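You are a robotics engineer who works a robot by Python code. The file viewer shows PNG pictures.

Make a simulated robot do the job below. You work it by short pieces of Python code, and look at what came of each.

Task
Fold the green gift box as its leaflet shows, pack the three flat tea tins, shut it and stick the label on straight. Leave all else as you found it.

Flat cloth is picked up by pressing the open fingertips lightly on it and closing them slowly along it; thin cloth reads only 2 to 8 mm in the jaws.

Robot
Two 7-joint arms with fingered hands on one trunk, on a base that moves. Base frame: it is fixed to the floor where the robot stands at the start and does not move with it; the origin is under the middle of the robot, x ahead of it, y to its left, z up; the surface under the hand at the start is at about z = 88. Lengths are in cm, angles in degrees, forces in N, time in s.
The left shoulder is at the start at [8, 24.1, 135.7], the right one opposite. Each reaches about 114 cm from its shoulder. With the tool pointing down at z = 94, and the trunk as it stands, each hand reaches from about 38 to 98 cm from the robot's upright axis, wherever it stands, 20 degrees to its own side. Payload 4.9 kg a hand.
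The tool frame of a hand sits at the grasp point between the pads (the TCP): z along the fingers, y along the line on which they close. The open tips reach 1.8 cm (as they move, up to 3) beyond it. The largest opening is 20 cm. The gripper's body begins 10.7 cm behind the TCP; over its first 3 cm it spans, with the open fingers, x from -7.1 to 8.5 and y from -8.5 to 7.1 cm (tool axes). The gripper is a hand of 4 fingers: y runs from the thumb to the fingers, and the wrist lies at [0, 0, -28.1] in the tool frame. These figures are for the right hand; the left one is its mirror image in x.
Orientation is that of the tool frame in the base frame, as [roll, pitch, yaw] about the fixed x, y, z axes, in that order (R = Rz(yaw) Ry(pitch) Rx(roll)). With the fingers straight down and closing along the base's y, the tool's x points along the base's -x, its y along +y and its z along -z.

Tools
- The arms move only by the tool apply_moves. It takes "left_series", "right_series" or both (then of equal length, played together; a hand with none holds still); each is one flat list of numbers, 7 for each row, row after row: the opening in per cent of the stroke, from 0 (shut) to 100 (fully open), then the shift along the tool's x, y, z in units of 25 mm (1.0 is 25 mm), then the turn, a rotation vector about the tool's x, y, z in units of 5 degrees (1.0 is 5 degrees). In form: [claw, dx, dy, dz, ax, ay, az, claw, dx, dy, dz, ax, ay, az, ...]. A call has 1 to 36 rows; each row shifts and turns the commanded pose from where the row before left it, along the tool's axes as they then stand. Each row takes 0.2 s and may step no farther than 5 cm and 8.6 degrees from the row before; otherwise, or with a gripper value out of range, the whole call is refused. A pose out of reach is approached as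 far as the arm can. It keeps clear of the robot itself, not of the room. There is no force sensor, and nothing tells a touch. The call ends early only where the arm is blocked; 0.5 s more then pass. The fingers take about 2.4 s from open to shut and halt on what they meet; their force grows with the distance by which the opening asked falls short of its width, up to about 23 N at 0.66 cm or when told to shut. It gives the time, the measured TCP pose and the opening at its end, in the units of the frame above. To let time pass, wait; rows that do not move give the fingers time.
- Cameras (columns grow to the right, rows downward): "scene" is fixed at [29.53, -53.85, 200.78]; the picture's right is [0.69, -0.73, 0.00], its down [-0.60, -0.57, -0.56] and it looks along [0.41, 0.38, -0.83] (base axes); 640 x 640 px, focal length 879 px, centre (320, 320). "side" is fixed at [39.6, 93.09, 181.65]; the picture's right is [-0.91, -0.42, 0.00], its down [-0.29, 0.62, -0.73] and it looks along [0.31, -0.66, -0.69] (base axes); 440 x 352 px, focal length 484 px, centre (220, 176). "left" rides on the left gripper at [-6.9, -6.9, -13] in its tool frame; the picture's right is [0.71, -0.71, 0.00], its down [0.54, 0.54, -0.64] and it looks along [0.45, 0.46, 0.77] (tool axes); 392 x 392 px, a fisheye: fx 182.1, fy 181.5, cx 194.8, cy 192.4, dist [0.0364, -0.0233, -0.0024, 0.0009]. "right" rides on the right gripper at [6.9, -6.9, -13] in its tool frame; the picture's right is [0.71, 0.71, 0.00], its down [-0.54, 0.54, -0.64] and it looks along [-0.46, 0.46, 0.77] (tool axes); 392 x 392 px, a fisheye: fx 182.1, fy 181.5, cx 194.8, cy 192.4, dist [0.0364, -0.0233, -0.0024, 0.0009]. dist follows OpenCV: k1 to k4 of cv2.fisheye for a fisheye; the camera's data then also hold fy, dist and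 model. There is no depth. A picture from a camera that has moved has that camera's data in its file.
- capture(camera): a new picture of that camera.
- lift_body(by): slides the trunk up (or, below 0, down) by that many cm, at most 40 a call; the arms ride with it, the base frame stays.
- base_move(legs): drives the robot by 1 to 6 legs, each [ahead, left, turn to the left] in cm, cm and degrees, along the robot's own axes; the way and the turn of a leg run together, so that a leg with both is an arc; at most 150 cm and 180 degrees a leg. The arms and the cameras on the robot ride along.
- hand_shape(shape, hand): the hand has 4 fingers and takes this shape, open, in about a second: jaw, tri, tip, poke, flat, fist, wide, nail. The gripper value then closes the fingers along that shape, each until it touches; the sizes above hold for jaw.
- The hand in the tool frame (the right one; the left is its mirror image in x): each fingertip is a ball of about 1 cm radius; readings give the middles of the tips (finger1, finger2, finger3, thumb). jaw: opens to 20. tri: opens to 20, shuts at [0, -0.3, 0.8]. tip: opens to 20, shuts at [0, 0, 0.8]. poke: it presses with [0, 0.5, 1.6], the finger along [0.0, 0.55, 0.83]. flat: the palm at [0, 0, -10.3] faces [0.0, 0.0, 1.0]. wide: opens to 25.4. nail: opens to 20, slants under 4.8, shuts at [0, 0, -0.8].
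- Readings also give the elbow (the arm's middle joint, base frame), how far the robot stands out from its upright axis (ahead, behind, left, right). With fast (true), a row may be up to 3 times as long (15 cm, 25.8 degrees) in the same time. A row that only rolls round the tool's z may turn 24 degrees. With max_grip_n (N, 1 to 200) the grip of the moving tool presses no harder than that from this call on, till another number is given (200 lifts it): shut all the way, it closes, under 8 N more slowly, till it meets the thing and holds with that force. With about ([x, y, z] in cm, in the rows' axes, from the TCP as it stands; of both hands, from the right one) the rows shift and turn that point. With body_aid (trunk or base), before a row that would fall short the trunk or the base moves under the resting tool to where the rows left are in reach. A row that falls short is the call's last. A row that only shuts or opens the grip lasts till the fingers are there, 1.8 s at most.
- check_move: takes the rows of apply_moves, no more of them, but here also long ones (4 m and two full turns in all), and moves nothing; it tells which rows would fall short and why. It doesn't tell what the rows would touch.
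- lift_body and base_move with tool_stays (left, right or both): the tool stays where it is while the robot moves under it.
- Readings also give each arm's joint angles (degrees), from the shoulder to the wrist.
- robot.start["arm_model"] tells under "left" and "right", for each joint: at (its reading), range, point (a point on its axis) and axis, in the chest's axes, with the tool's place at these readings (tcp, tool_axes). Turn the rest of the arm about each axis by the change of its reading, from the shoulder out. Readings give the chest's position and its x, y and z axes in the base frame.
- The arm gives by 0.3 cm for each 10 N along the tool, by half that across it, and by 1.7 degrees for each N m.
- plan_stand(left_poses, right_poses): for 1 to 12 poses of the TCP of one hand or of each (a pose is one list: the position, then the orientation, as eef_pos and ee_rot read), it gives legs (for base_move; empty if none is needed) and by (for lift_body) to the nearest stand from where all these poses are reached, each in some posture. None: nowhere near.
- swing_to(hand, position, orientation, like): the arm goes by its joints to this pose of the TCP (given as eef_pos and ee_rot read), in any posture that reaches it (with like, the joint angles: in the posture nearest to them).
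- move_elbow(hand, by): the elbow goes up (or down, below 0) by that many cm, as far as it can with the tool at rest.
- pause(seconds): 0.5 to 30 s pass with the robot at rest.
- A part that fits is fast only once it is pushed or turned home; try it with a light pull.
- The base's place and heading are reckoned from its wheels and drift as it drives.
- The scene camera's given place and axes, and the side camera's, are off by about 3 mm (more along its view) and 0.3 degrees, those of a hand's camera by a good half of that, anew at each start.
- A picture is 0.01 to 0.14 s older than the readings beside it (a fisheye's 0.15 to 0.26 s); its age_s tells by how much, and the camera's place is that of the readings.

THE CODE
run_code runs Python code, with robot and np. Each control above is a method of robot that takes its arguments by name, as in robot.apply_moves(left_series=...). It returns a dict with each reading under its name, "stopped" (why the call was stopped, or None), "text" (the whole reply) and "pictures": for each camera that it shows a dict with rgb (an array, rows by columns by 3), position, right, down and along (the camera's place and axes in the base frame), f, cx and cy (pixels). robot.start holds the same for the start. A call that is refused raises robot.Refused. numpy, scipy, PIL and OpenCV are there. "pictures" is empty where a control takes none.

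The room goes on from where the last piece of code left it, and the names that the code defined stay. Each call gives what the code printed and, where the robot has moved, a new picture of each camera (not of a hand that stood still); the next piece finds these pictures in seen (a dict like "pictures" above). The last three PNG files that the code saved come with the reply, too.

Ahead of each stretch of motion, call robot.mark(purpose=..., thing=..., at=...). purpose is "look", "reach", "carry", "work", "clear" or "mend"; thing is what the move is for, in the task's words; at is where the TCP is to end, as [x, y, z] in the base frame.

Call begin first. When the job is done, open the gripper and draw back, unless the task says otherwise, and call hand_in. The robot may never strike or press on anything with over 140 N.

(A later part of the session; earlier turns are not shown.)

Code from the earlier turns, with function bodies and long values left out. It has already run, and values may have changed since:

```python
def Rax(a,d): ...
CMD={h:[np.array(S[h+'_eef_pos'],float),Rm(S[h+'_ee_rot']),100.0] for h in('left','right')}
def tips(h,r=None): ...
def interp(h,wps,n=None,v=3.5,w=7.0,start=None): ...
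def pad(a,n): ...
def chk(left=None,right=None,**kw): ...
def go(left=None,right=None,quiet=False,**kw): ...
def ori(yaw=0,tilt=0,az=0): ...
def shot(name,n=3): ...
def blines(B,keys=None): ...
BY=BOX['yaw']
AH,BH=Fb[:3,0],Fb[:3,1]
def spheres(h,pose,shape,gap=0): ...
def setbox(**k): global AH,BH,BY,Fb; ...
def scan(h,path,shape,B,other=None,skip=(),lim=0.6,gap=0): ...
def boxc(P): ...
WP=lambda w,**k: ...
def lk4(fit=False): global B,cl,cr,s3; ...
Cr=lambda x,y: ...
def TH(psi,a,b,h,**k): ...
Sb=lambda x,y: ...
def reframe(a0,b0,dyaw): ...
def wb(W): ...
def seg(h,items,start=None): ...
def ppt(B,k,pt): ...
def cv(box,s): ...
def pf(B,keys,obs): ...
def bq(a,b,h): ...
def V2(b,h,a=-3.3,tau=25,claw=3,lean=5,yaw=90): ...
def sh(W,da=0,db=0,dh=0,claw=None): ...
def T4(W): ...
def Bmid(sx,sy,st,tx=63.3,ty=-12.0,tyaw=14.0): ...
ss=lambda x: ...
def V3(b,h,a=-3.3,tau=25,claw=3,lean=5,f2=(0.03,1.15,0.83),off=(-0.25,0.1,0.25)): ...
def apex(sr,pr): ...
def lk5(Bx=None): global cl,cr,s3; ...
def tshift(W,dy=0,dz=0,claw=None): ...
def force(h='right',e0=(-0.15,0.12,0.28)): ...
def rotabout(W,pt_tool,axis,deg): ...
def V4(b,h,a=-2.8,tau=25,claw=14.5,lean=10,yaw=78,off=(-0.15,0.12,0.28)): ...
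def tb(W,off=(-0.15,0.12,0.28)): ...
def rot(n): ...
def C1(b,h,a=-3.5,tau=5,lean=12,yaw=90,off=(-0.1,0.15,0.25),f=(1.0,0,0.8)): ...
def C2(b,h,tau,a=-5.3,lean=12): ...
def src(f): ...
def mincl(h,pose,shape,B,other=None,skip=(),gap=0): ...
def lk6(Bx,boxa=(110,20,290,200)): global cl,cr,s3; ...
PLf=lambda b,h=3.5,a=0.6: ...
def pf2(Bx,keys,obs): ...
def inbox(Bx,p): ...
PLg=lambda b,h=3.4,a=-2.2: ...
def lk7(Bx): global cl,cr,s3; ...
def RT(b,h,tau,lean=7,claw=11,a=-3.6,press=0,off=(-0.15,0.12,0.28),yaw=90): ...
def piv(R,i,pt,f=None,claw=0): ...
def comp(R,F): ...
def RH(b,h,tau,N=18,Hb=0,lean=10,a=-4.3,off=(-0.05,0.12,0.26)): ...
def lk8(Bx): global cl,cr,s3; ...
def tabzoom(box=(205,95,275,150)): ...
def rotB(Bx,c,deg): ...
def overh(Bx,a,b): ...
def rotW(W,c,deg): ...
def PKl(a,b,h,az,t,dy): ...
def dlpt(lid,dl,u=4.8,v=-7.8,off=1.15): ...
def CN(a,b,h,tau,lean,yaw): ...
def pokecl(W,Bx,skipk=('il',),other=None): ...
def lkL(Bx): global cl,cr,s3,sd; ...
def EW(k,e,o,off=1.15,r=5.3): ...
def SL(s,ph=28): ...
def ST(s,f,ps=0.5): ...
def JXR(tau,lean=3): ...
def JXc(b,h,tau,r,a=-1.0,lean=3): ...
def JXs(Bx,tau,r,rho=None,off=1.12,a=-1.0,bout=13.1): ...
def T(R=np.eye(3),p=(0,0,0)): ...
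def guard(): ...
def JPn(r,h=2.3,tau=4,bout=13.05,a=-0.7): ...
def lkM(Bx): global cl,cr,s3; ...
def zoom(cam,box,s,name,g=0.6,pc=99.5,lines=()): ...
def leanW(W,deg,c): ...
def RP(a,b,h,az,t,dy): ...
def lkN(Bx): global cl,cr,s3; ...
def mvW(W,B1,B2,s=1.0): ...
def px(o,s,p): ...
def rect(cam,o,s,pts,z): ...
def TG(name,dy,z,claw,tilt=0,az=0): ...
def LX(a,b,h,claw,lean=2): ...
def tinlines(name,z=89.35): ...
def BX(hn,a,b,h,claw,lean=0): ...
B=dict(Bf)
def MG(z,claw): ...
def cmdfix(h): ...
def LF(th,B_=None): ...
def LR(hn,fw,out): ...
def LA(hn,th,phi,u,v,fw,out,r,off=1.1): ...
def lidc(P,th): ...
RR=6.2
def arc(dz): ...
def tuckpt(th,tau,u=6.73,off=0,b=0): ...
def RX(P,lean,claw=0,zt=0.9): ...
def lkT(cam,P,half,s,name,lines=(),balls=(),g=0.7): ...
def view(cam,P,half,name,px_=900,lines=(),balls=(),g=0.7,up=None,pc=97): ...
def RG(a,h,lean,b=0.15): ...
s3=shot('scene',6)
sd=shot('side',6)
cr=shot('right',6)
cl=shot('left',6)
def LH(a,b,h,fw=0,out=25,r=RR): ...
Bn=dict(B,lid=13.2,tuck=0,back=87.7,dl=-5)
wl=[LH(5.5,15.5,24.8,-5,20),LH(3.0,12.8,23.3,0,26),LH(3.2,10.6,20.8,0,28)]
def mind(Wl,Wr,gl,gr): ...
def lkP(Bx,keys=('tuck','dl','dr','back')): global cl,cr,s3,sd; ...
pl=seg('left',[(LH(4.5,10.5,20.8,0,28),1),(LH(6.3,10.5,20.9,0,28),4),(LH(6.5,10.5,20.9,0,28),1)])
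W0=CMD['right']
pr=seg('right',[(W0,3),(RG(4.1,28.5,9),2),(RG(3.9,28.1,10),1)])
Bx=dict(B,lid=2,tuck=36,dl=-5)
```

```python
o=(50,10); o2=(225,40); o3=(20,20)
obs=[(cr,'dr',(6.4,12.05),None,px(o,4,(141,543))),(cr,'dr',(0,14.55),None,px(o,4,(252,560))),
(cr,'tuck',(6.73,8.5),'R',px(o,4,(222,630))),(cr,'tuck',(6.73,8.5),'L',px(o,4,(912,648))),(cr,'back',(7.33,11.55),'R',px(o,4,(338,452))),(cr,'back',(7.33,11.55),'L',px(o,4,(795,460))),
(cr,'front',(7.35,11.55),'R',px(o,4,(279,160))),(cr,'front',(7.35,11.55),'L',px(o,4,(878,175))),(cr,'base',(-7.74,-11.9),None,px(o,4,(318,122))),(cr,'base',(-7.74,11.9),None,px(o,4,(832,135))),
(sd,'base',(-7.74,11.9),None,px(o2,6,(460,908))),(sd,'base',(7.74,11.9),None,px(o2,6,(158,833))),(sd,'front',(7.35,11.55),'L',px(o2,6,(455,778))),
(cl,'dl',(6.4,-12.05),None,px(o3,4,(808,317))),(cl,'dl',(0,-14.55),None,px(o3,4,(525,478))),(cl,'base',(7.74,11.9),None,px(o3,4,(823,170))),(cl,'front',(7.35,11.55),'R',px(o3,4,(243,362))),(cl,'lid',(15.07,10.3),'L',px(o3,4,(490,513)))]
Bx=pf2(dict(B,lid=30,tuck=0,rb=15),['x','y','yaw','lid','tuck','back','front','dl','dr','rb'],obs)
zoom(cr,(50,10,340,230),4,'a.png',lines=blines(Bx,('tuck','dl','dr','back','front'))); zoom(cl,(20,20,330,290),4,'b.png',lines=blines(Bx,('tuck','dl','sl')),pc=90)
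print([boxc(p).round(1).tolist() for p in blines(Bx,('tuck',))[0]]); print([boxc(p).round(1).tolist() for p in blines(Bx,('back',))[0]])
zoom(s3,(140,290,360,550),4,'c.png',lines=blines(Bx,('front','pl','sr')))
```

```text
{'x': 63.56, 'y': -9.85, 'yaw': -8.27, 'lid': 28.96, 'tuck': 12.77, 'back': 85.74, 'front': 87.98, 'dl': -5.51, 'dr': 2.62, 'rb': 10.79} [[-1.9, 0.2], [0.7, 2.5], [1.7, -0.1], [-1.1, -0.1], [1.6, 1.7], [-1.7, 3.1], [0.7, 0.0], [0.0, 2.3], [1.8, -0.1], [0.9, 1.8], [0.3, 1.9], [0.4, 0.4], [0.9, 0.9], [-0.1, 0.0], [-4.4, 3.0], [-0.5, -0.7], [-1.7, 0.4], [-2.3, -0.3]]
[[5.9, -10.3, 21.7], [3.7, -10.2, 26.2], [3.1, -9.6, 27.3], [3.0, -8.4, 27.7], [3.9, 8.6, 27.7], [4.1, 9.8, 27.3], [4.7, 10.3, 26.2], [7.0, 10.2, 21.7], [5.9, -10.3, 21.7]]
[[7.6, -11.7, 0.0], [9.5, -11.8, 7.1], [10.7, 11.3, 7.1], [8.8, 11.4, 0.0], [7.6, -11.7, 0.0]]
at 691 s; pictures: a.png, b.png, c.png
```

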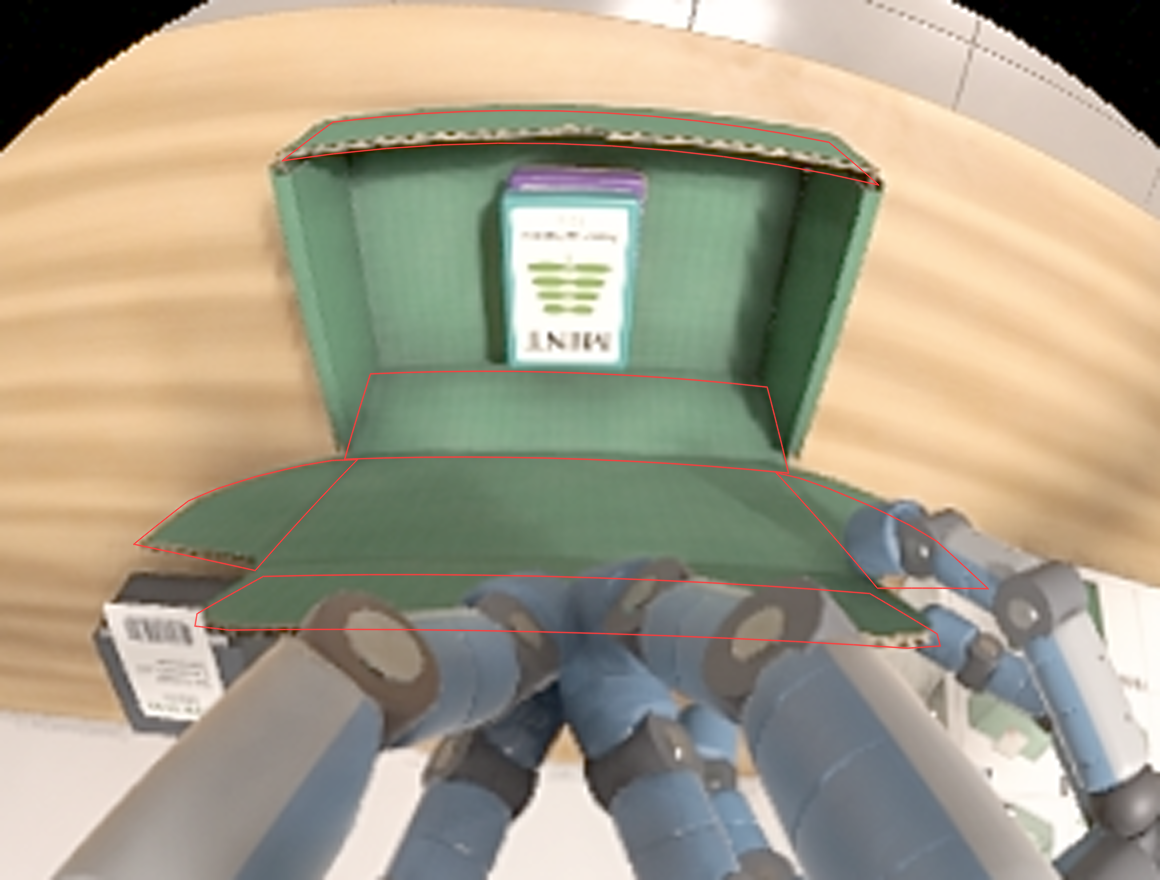

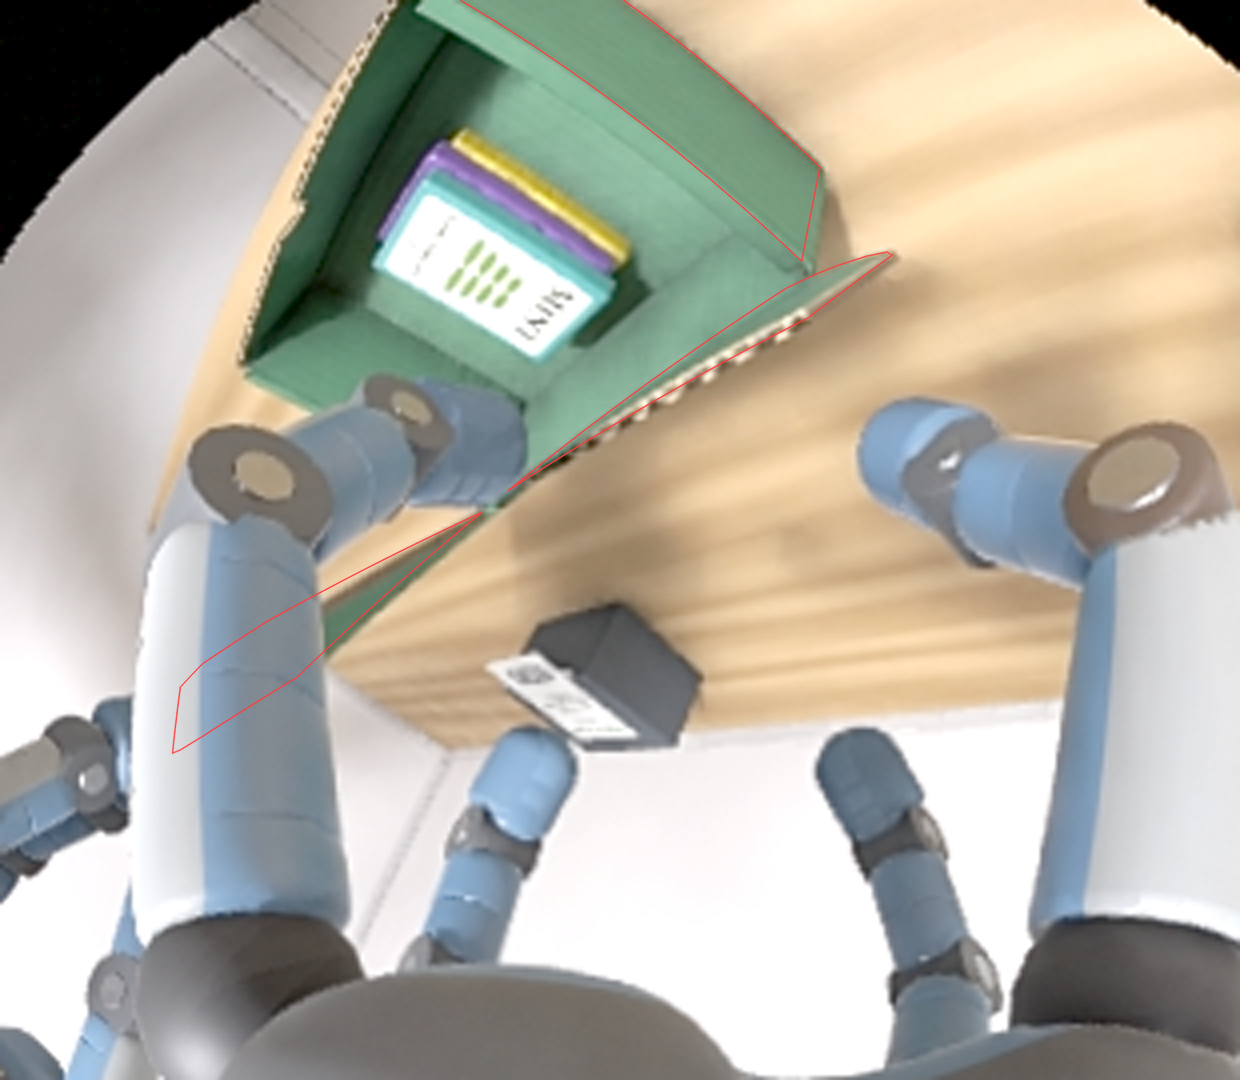

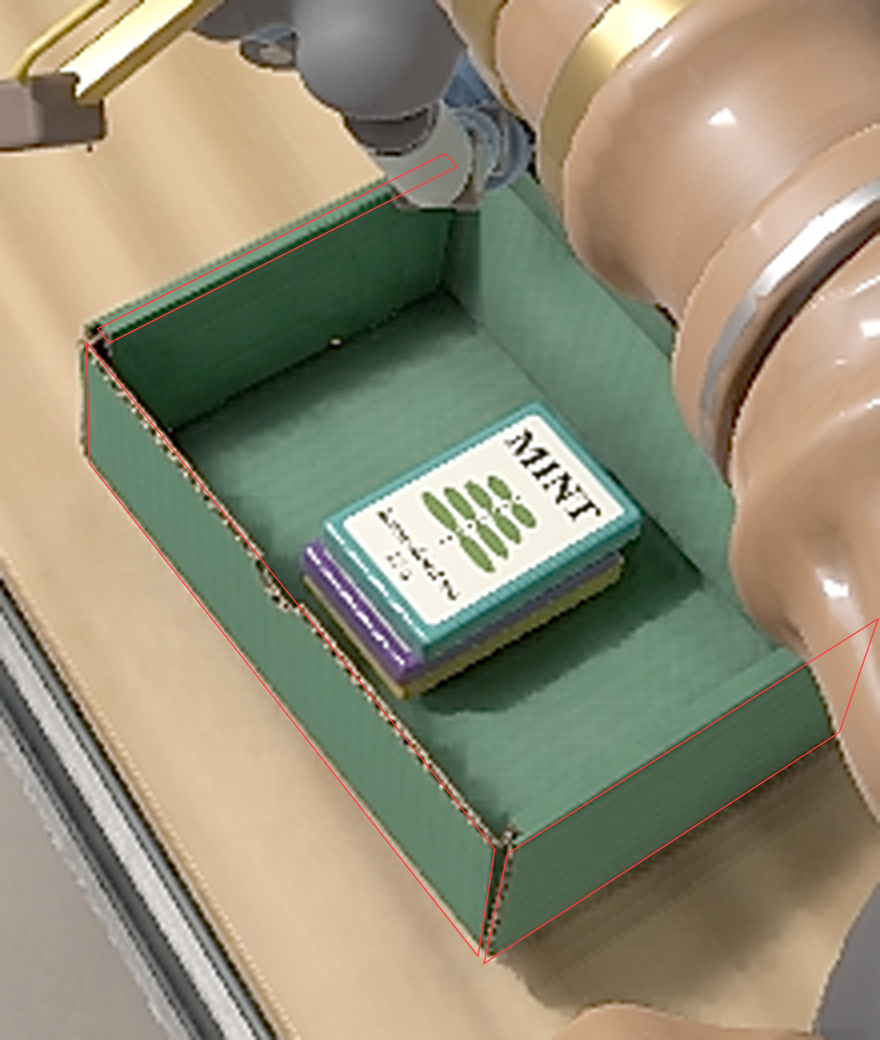

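```python
pl=seg('left',[(LH(4.6,10.6,20.9,0,28),5),(LH(4.0,11.2,20.8,0,24),3)])
pr=seg('right',[(RG(4.6,29.0,9),3),(RG(5.4,29.6,8),3),(RG(5.8,30.4,8),1),(RG(5.9,31.6,8),1)])
def RH_(a,b,h,fw=0,out=15,r=2.9,roll=0):
    R=Rax(BH,-fw)@Rax(AH,out)@ori(BY-roll); return [bq(a,b,h)-R@np.array([r,0,0.8]),R,(r-1)*10]
pr+=interp('right',[RH_(4.2,-6,33,4,8,2.0,25),RH_(4.2,-13.5,30,0,15,3.5,5),RH_(4.6,-14,25.5,0,15,3.5,0)],start=pr[-1],v=3.5)
Bn=dict(Bx,rb=0,lid=9,tuck=0,back=87.7)
scan('right',pr[8:],'jaw',Bn,lim=1.2,gap=None); print(len(pr))
print([mind(a,b,10.4,b[2]*.2) for a,b in zip(pad(pl,len(pr)),pr)][::3])
rr=chk(left=pl,right=pr)
if 'every row' in rr['text']:
    robot.mark(purpose='mend',thing='green gift box: let it settle flat again',at=pr[-1][0].round(1).tolist())
    r=go(left=pl,right=pr)
    lkP(Bn)
```

```text
18
[(np.float64(6.0), 'f2', 'f2'), (np.float64(5.0), 'f2', 'f2'), (np.float64(4.6), 'f2', 'f2_tip'), (np.float64(6.9), 'f2', 'f2_tip'), (np.float64(11.1), 'f2', 'f2_tip'), (np.float64(14.6), 'f2', 'f2_tip')]
every row is in reach
left fingertips at the last pose, as now bent (base frame): [[67.9, 1.0, 108.8], [73.6, -5.2, 111.4], [80.3, -0.3, 109.0], [74.7, 5.8, 106.4]]
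right fingertips at the last pose, as now bent (base frame): [[68.8, -24.5, 113.5], [69.9, -24.0, 113.5], [70.9, -24.8, 113.4], [69.7, -25.5, 113.3]]
t 695.6 stopped None
left jaw p [ 74.13   0.71 109.58] err [-0.14  0.23 -0.05] rerr [-0.43 -0.26 -0.  ] gap 10.22 q [29.4, 96.2, -108.2, 87.3, 115.8, -54.0, -48.2] elb [48.81, 42.54, 147.64]
   tips tool [[-6.11, -0.06, 0.8], [0.03, 6.13, 0.81], [6.07, 0.11, 0.78], [-0.07, -6.06, 0.78]]
   tips base [[68.02, 1.0, 108.79], [73.6, -5.18, 111.37], [80.14, -0.27, 108.95], [74.56, 5.89, 106.37]]
right jaw p [ 69.56 -24.93 114.38] err [-0.24  0.01  0.01] rerr [0.02 0.2  0.3 ] gap 5.06 q [55.7, 88.0, -91.1, 101.6, 97.4, -77.7, -40.3] elb [36.38, -58.74, 142.39]
   tips tool [[3.53, -0.02, 0.77], [-0.02, 3.5, 0.86], [-3.49, -0.04, 0.79], [0.02, -3.5, 0.83]]
   tips base [[66.06, -24.44, 113.64], [69.89, -21.34, 114.46], [73.05, -25.07, 113.59], [69.26, -28.08, 112.67]]
left [[3.93, 11.46, 20.69], [10.06, 5.82, 23.27], [16.11, 11.32, 20.85], [9.99, 16.93, 18.27]]
right [[4.32, -14.05, 25.54], [7.86, -10.61, 26.36], [11.34, -14.03, 25.49], [7.85, -17.38, 24.57]]
at 696 s; pictures: scene, right, left, side, a.png, b.png, c.png
```

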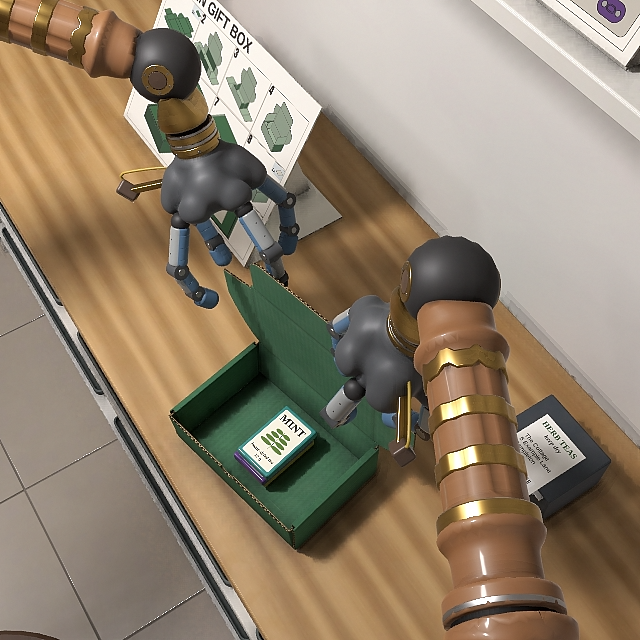

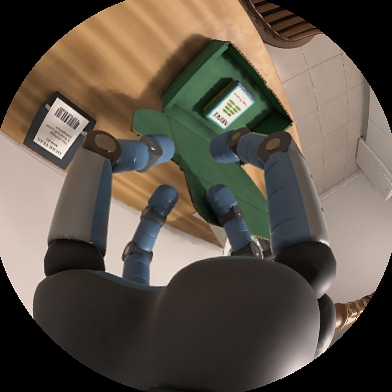

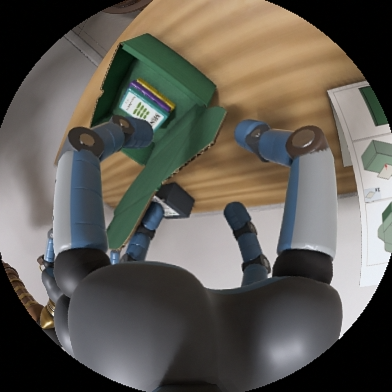

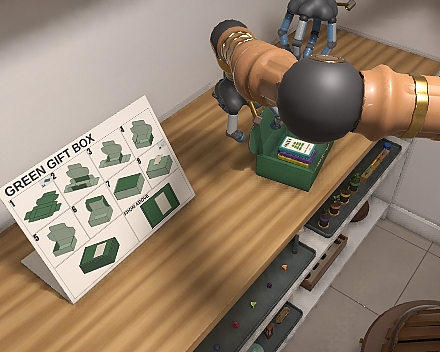

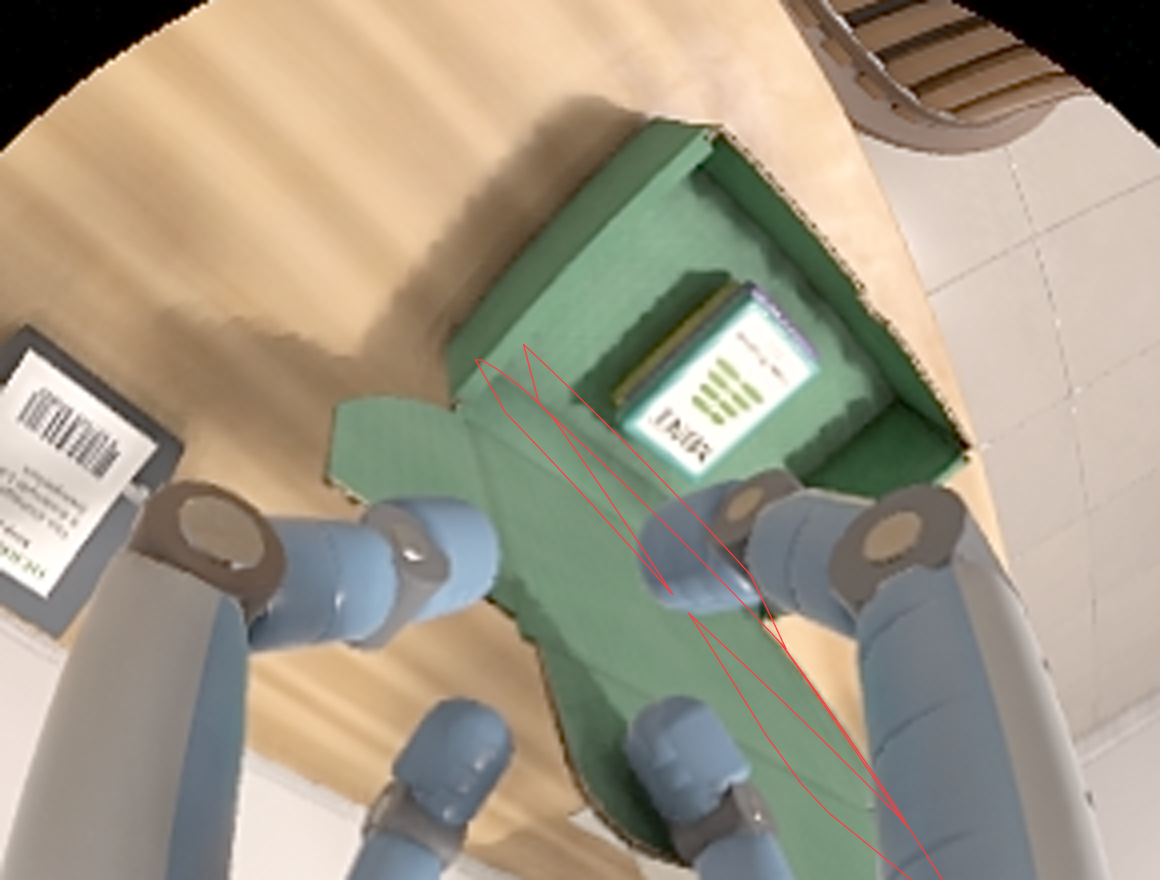

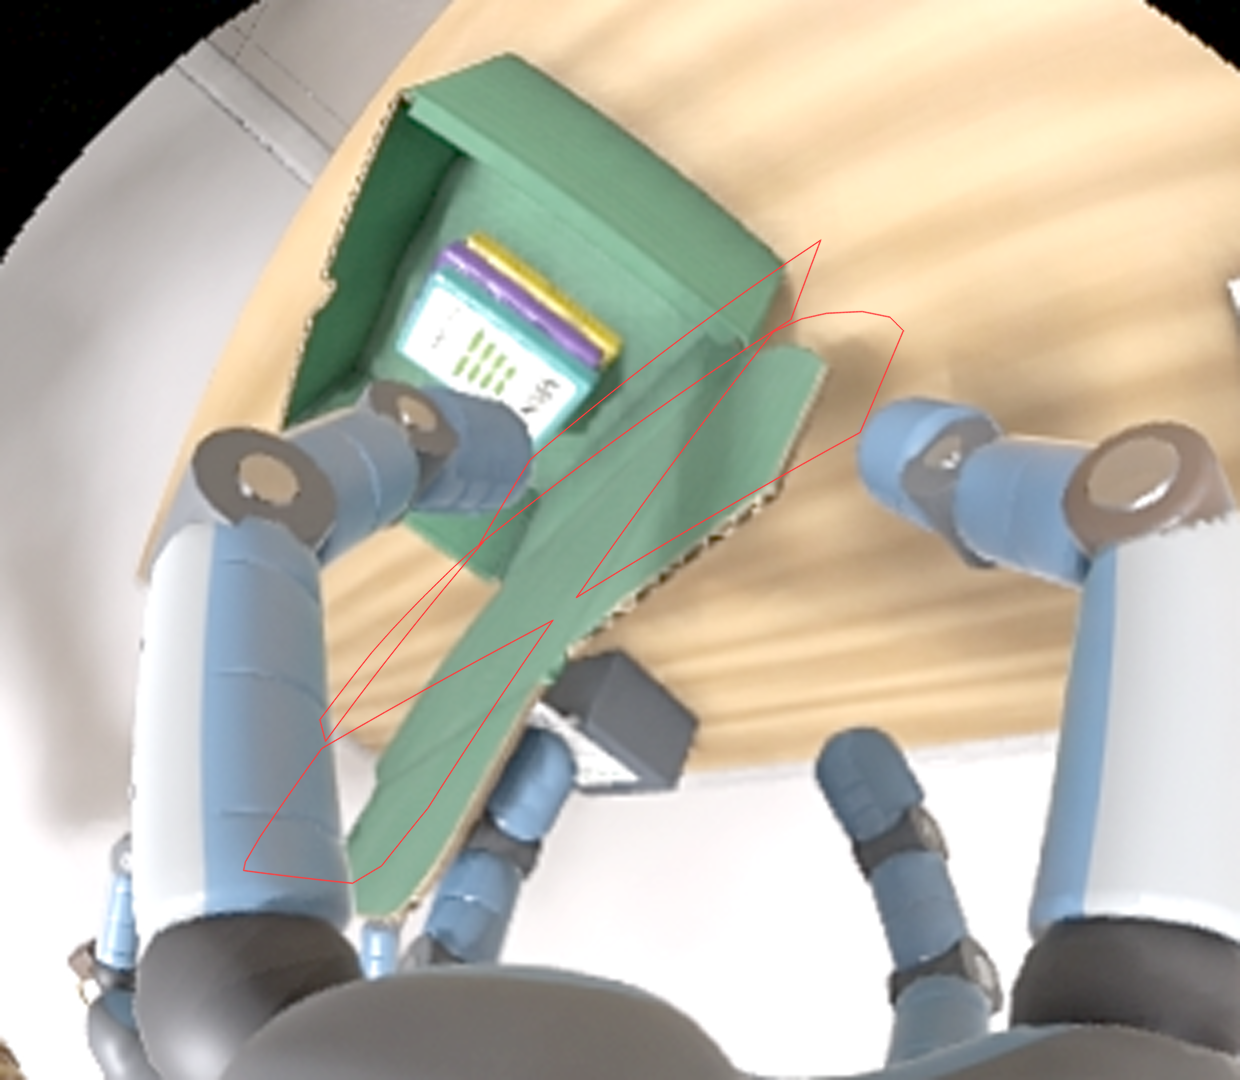

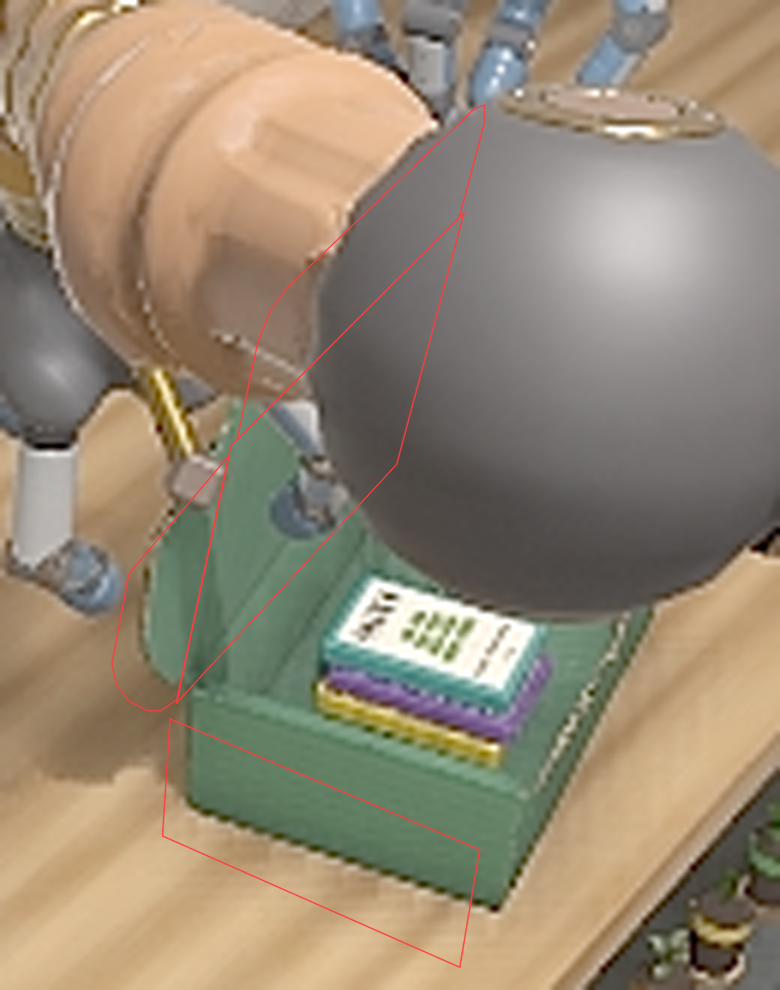

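```python
o=(50,10); o2=(225,40); o3=(20,20)
obs=[(s3,'front',(7.35,11.55),'L',(170,415)),(s3,'front',(7.35,11.55),'R',(294,533)),(s3,'base',(-7.74,-11.9),None,(297,551)),(s3,'dl',(6.4,-12.05),None,(225,271)),
(sd,'base',(-7.74,11.9),None,px(o2,6,(497,910))),(sd,'base',(7.74,11.9),None,px(o2,6,(188,803))),(sd,'front',(7.35,11.55),'L',px(o2,6,(533,793))),
(cl,'dl',(6.4,-12.05),None,px(o3,4,(782,487))),(cl,'dl',(0,-14.55),None,px(o3,4,(567,657))),(cl,'base',(7.74,11.9),None,px(o3,4,(785,262))),(cl,'base',(-7.74,11.9),None,px(o3,4,(510,53))),(cl,'lid',(15.07,10.3),'L',px(o3,4,(545,685))),
(cr,'dr',(6.4,12.05),None,px(o,4,(327,480))),(cr,'base',(-7.74,-11.9),None,px(o,4,(657,117))),(cr,'front',(7.35,11.55),'L',px(o,4,(968,447))),(cr,'lid',(15.07,10.3),'R',px(o,4,(535,640))),(cr,'back',(7.33,11.55),'R',px(o,4,(455,407)))]
Bx=pf2(dict(Bn,y=-13,yaw=0),['x','y','yaw','lid','back','front','dl','dr'],obs)
zoom(cr,(50,10,340,260),4,'a.png',lines=blines(Bx,('tuck','dl','dr','back','front','sr'))); zoom(cl,(20,20,330,290),4,'b.png',lines=blines(Bx,('tuck','dl','sl')),pc=90)
zoom(s3,(160,250,420,560),4,'c.png',lines=blines(Bx,('front','pl','sr','tuck','dl','dr')))
print([overh(Bx,a,b) for a,b in((-7.7,11.9),(-7.7,-11.9))])
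for h in ('left','right'): print(h,[np.round(inbox(Bx,p),1).tolist() for p in tips(h)])
```

```text
{'x': 64.5, 'y': -13.34, 'yaw': -1.41, 'lid': 2.6, 'back': 88.65, 'front': 85.79, 'dl': -4.57, 'dr': 1.87} [[0.2, -0.0], [-3.7, -1.8], [-0.9, -0.4], [-0.1, -2.4], [0.7, -0.1], [0.0, 0.4], [0.5, -0.5], [-3.1, 0.7], [-1.8, 1.3], [-0.4, 0.7], [-0.4, 0.5], [-0.5, -0.2], [-0.3, -0.2], [-0.4, 1.6], [1.7, 2.8], [-0.6, 3.7], [0.8, 1.2]]
[np.float64(-4.2), np.float64(-8.9)]
left [[3.2, 14.4, 20.7], [8.9, 8.4, 23.3], [15.3, 13.4, 20.8], [9.6, 19.5, 18.3]]
right [[1.8, -11.1, 25.5], [5.6, -7.9, 26.4], [8.8, -11.5, 25.5], [5.1, -14.6, 24.6]]
at 696 s; pictures: a.png, b.png, c.png
```

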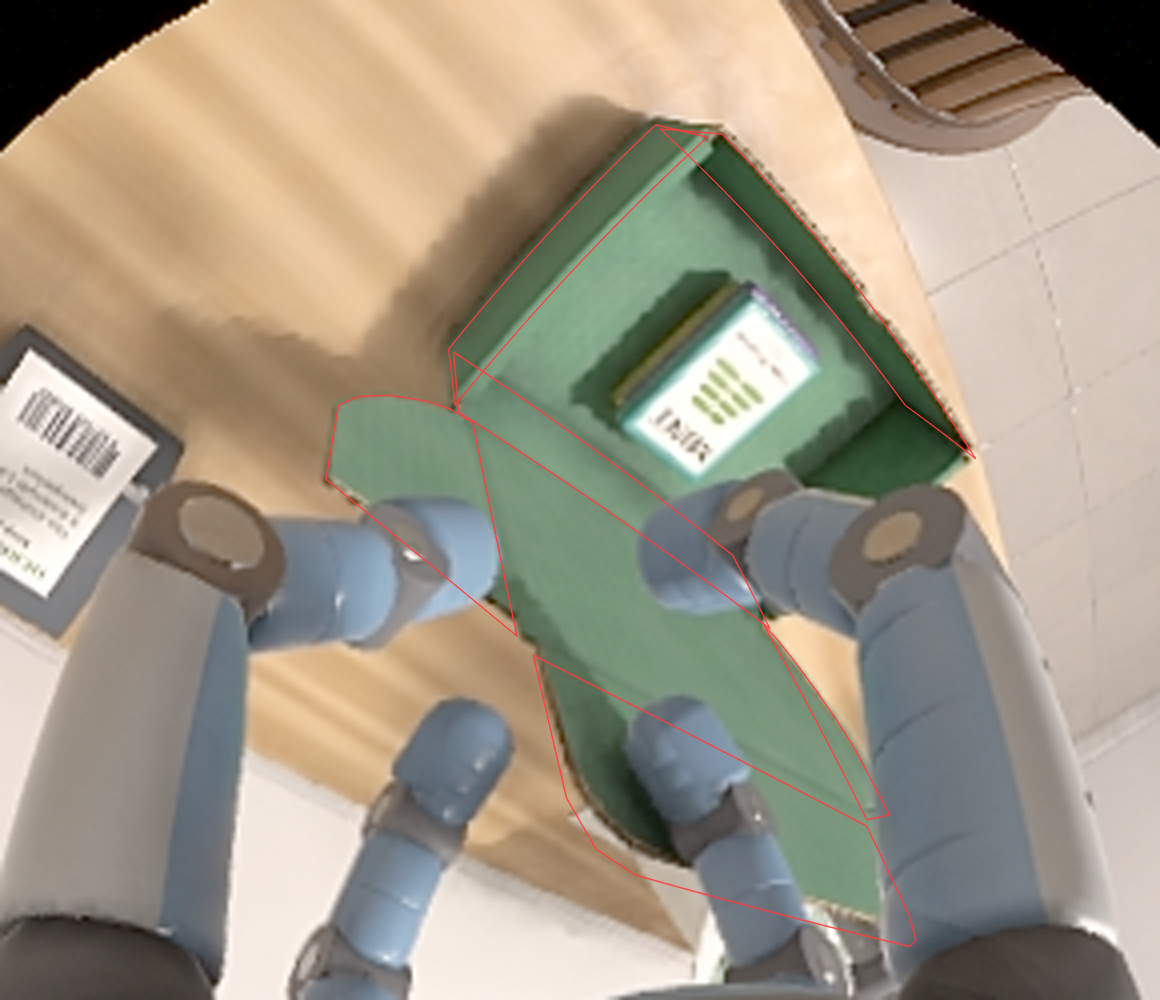

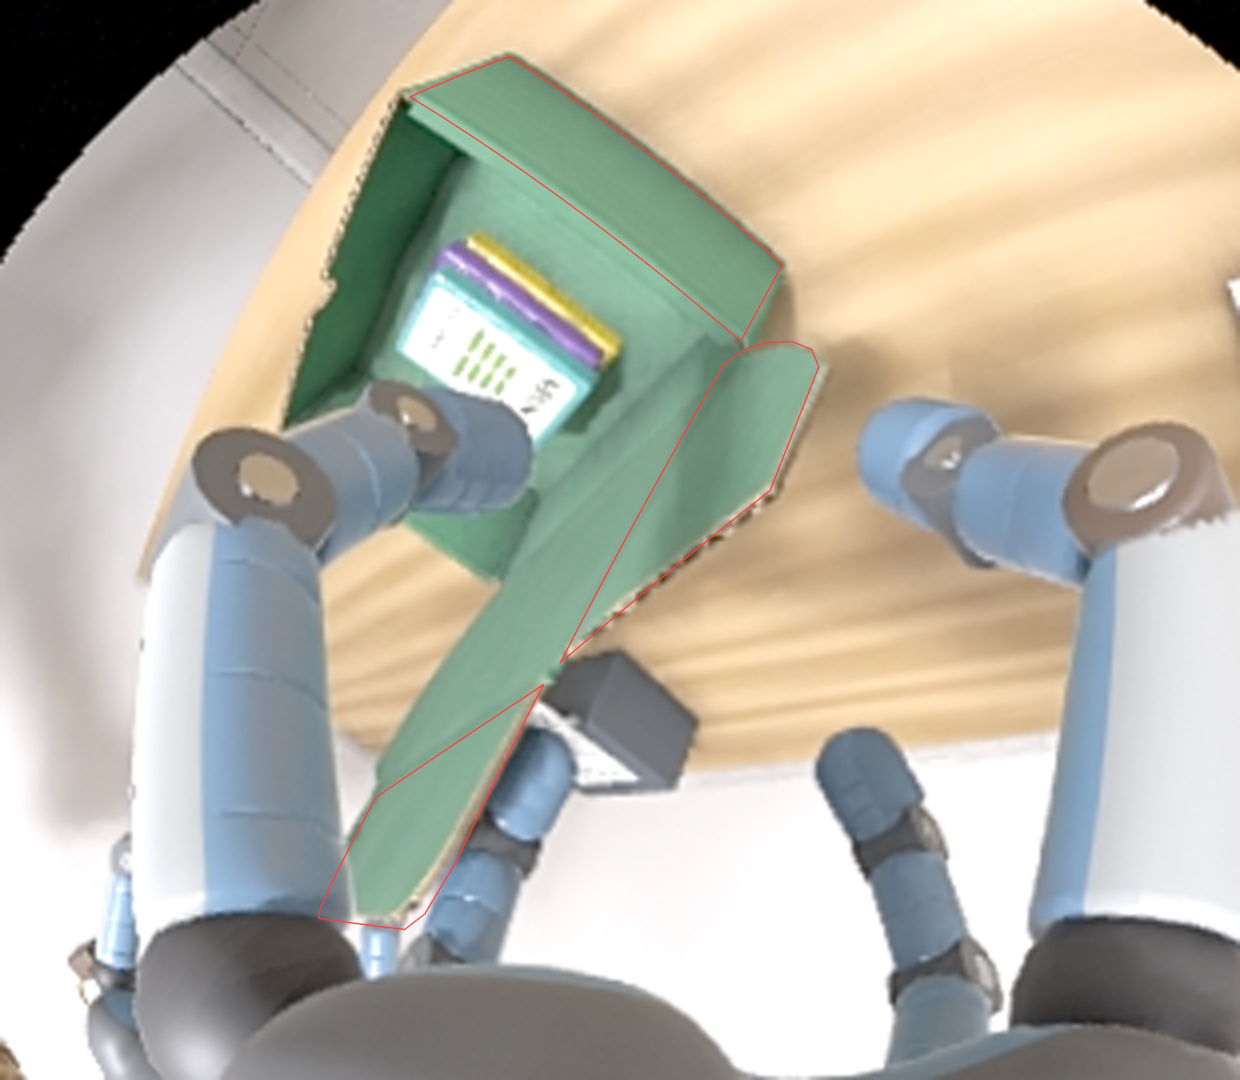

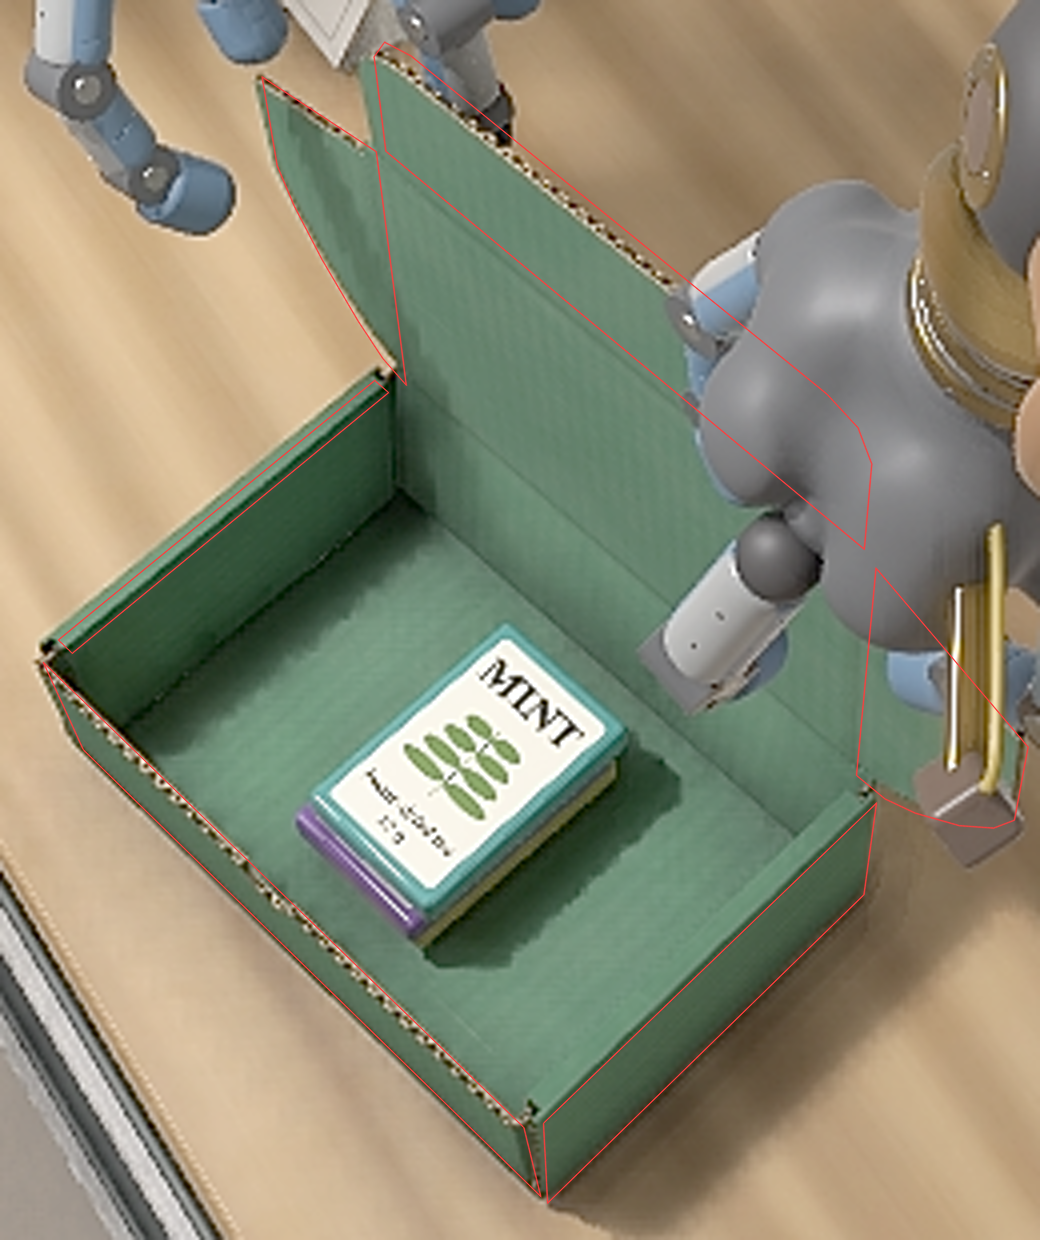

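```python
B=dict(Bx); B.update(x=64.45,y=-13.25,yaw=-1.6,back=88.3,lid=7,dr=0,dl=-5); setbox(x=B['x'],y=B['y'],yaw=B['yaw'])
def WA(hn,P,fw,out,r,roll):
    s=1 if hn=='left' else -1
    R=Rax(BH,-fw)@Rax(AH,-s*out)@ori(BY+(180 if s>0 else 0)+s*roll)
    return [np.array(P)-R@np.array([-s*r,0,0.8]),R,(r-1)*10]
pr=interp('right',[WA('right',bq(2.2,-14.5,25.5),0,16,3.6,0),WA('right',bq(4.0,-17,24.5),2,16,4.2,0),WA('right',bq(4.7,-16.8,23.2),3,16,4.2,0)],v=2.0)
pl=interp('left',[WA('left',bq(4.0,13.8,20.8),2,20,5.2,0),WA('left',bq(4.6,13.0,20.3),3,16,4.4,0)],n=len(pr))
for Bq in (B,dict(B,lid=2.6)):
    scan('right',pr[2:],'jaw',Bq,lim=0.5,gap=None); scan('left',pl,'jaw',Bq,lim=0.5,gap=None); print('--')
rr=chk(left=pl,right=pr)
```

```text
0 [ 70.1 -29.  114.3] f2_tip/tuck:0.3
--
0 [ 74.2   0.5 109.7] f2/tuck:0.2 f2_tip/tuck:0.3
1 [ 74.1   0.6 109.8] f2_tip/lid:0.5 f2/tuck:0.2 f2_tip/tuck:0.3
2 [ 74.1   0.6 109.8] f2_tip/lid:0.4 f2/tuck:0.1 f2_tip/tuck:0.3
3 [ 73.9   0.5 109.8] f2_tip/lid:0.3 f2/tuck:-0.0 f2_tip/tuck:0.2 th_tip/dl:0.4
4 [ 73.8   0.  109.6] f2_tip/lid:0.2 f2/tuck:-0.2 f2_tip/tuck:0.1 th_tip/dl:-0.2
5 [ 73.8  -0.3 109.4] f2_tip/lid:0.1 f2/tuck:-0.3 f2_tip/tuck:0.1 th_tip/dl:-0.4
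--
every row is in reach
left fingertips at the last pose, as now bent (base frame): [[67.7, -0.2, 108.3], [73.5, -6.2, 110.4], [79.9, -0.6, 109.0], [74.0, 5.5, 106.9]]
right fingertips at the last pose, as now bent (base frame): [[69.4, -30.2, 111.3], [72.9, -26.9, 112.4], [76.4, -30.4, 111.7], [72.8, -33.7, 110.5]]
at 696 s; pictures: scene, side
```

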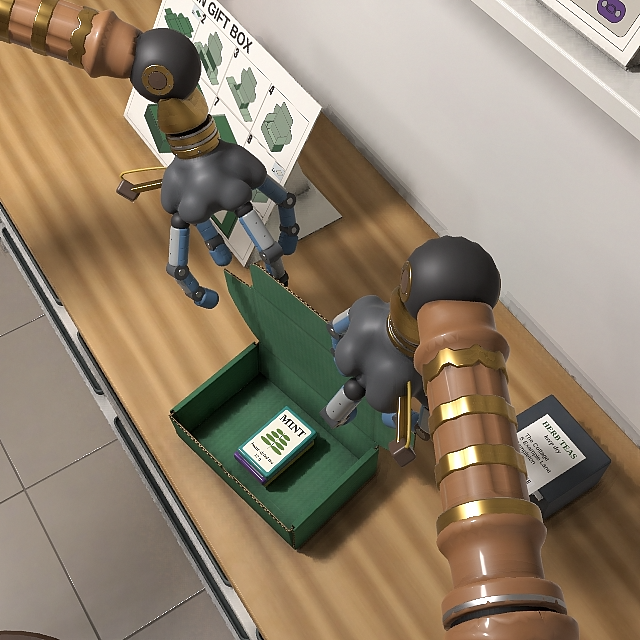

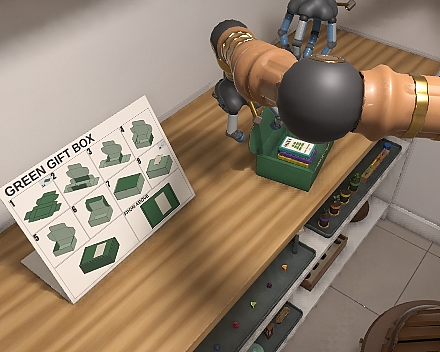

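```python
pr=interp('right',[WA('right',bq(1.4,-13.5,25.5),0,16,3.5,0),WA('right',bq(3.2,-17,24.8),2,16,4.2,0),WA('right',bq(4.7,-17.0,23.4),3,16,4.2,0)],v=2.0)
robot.mark(purpose='reach',thing="the lid's right dust flap",at=pr[-1][0].round(1).tolist())
r=go(right=pr)
def lkQ(Bx,keys=('tuck','dl','dr','back','sl','sr'),n=4):
    global s3,sd,cr,cl
    s3=shot('scene',n); sd=shot('side',n); cr=shot('right',n); cl=shot('left',n)
    for h in ('left','right'): print(h,[boxc(p).round(2).tolist() for p in tips(h)])
    zoom(cr,(60,20,340,270),4,'a.png',lines=blines(Bx,keys),pc=92); zoom(cl,(50,20,330,270),4,'b.png',lines=blines(Bx,keys),pc=92)
    zoom(s3,(150,240,430,570),3,'c.png',lines=blines(Bx,keys+('front',)),pc=92)
lkQ(B)
```

```text
t 697.3 stopped None
right jaw p [ 72.84 -30.75 112.51] err [ 0.02 -0.04  0.02] rerr [ 0.01  0.2  -0.2 ] gap 6.47 q [58.2, 84.5, -91.0, 95.0, 95.2, -77.2, -53.2] elb [35.22, -59.84, 140.39]
   tips tool [[4.13, 0.04, 0.88], [-0.01, 4.21, 0.93], [-4.2, 0.05, 0.82], [-0.02, -4.22, 0.85]]
   tips base [[68.77, -30.34, 111.47], [72.97, -26.45, 112.78], [77.08, -30.61, 111.94], [72.84, -34.57, 110.53]]
left [[3.19, 14.32, 20.67], [8.94, 8.29, 23.24], [15.33, 13.38, 20.83], [9.58, 19.39, 18.26]]
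right [[4.79, -16.96, 23.37], [8.89, -12.96, 24.68], [13.11, -17.0, 23.84], [8.98, -21.08, 22.43]]
at 697 s; pictures: scene, right, side, a.png, b.png, c.png
```

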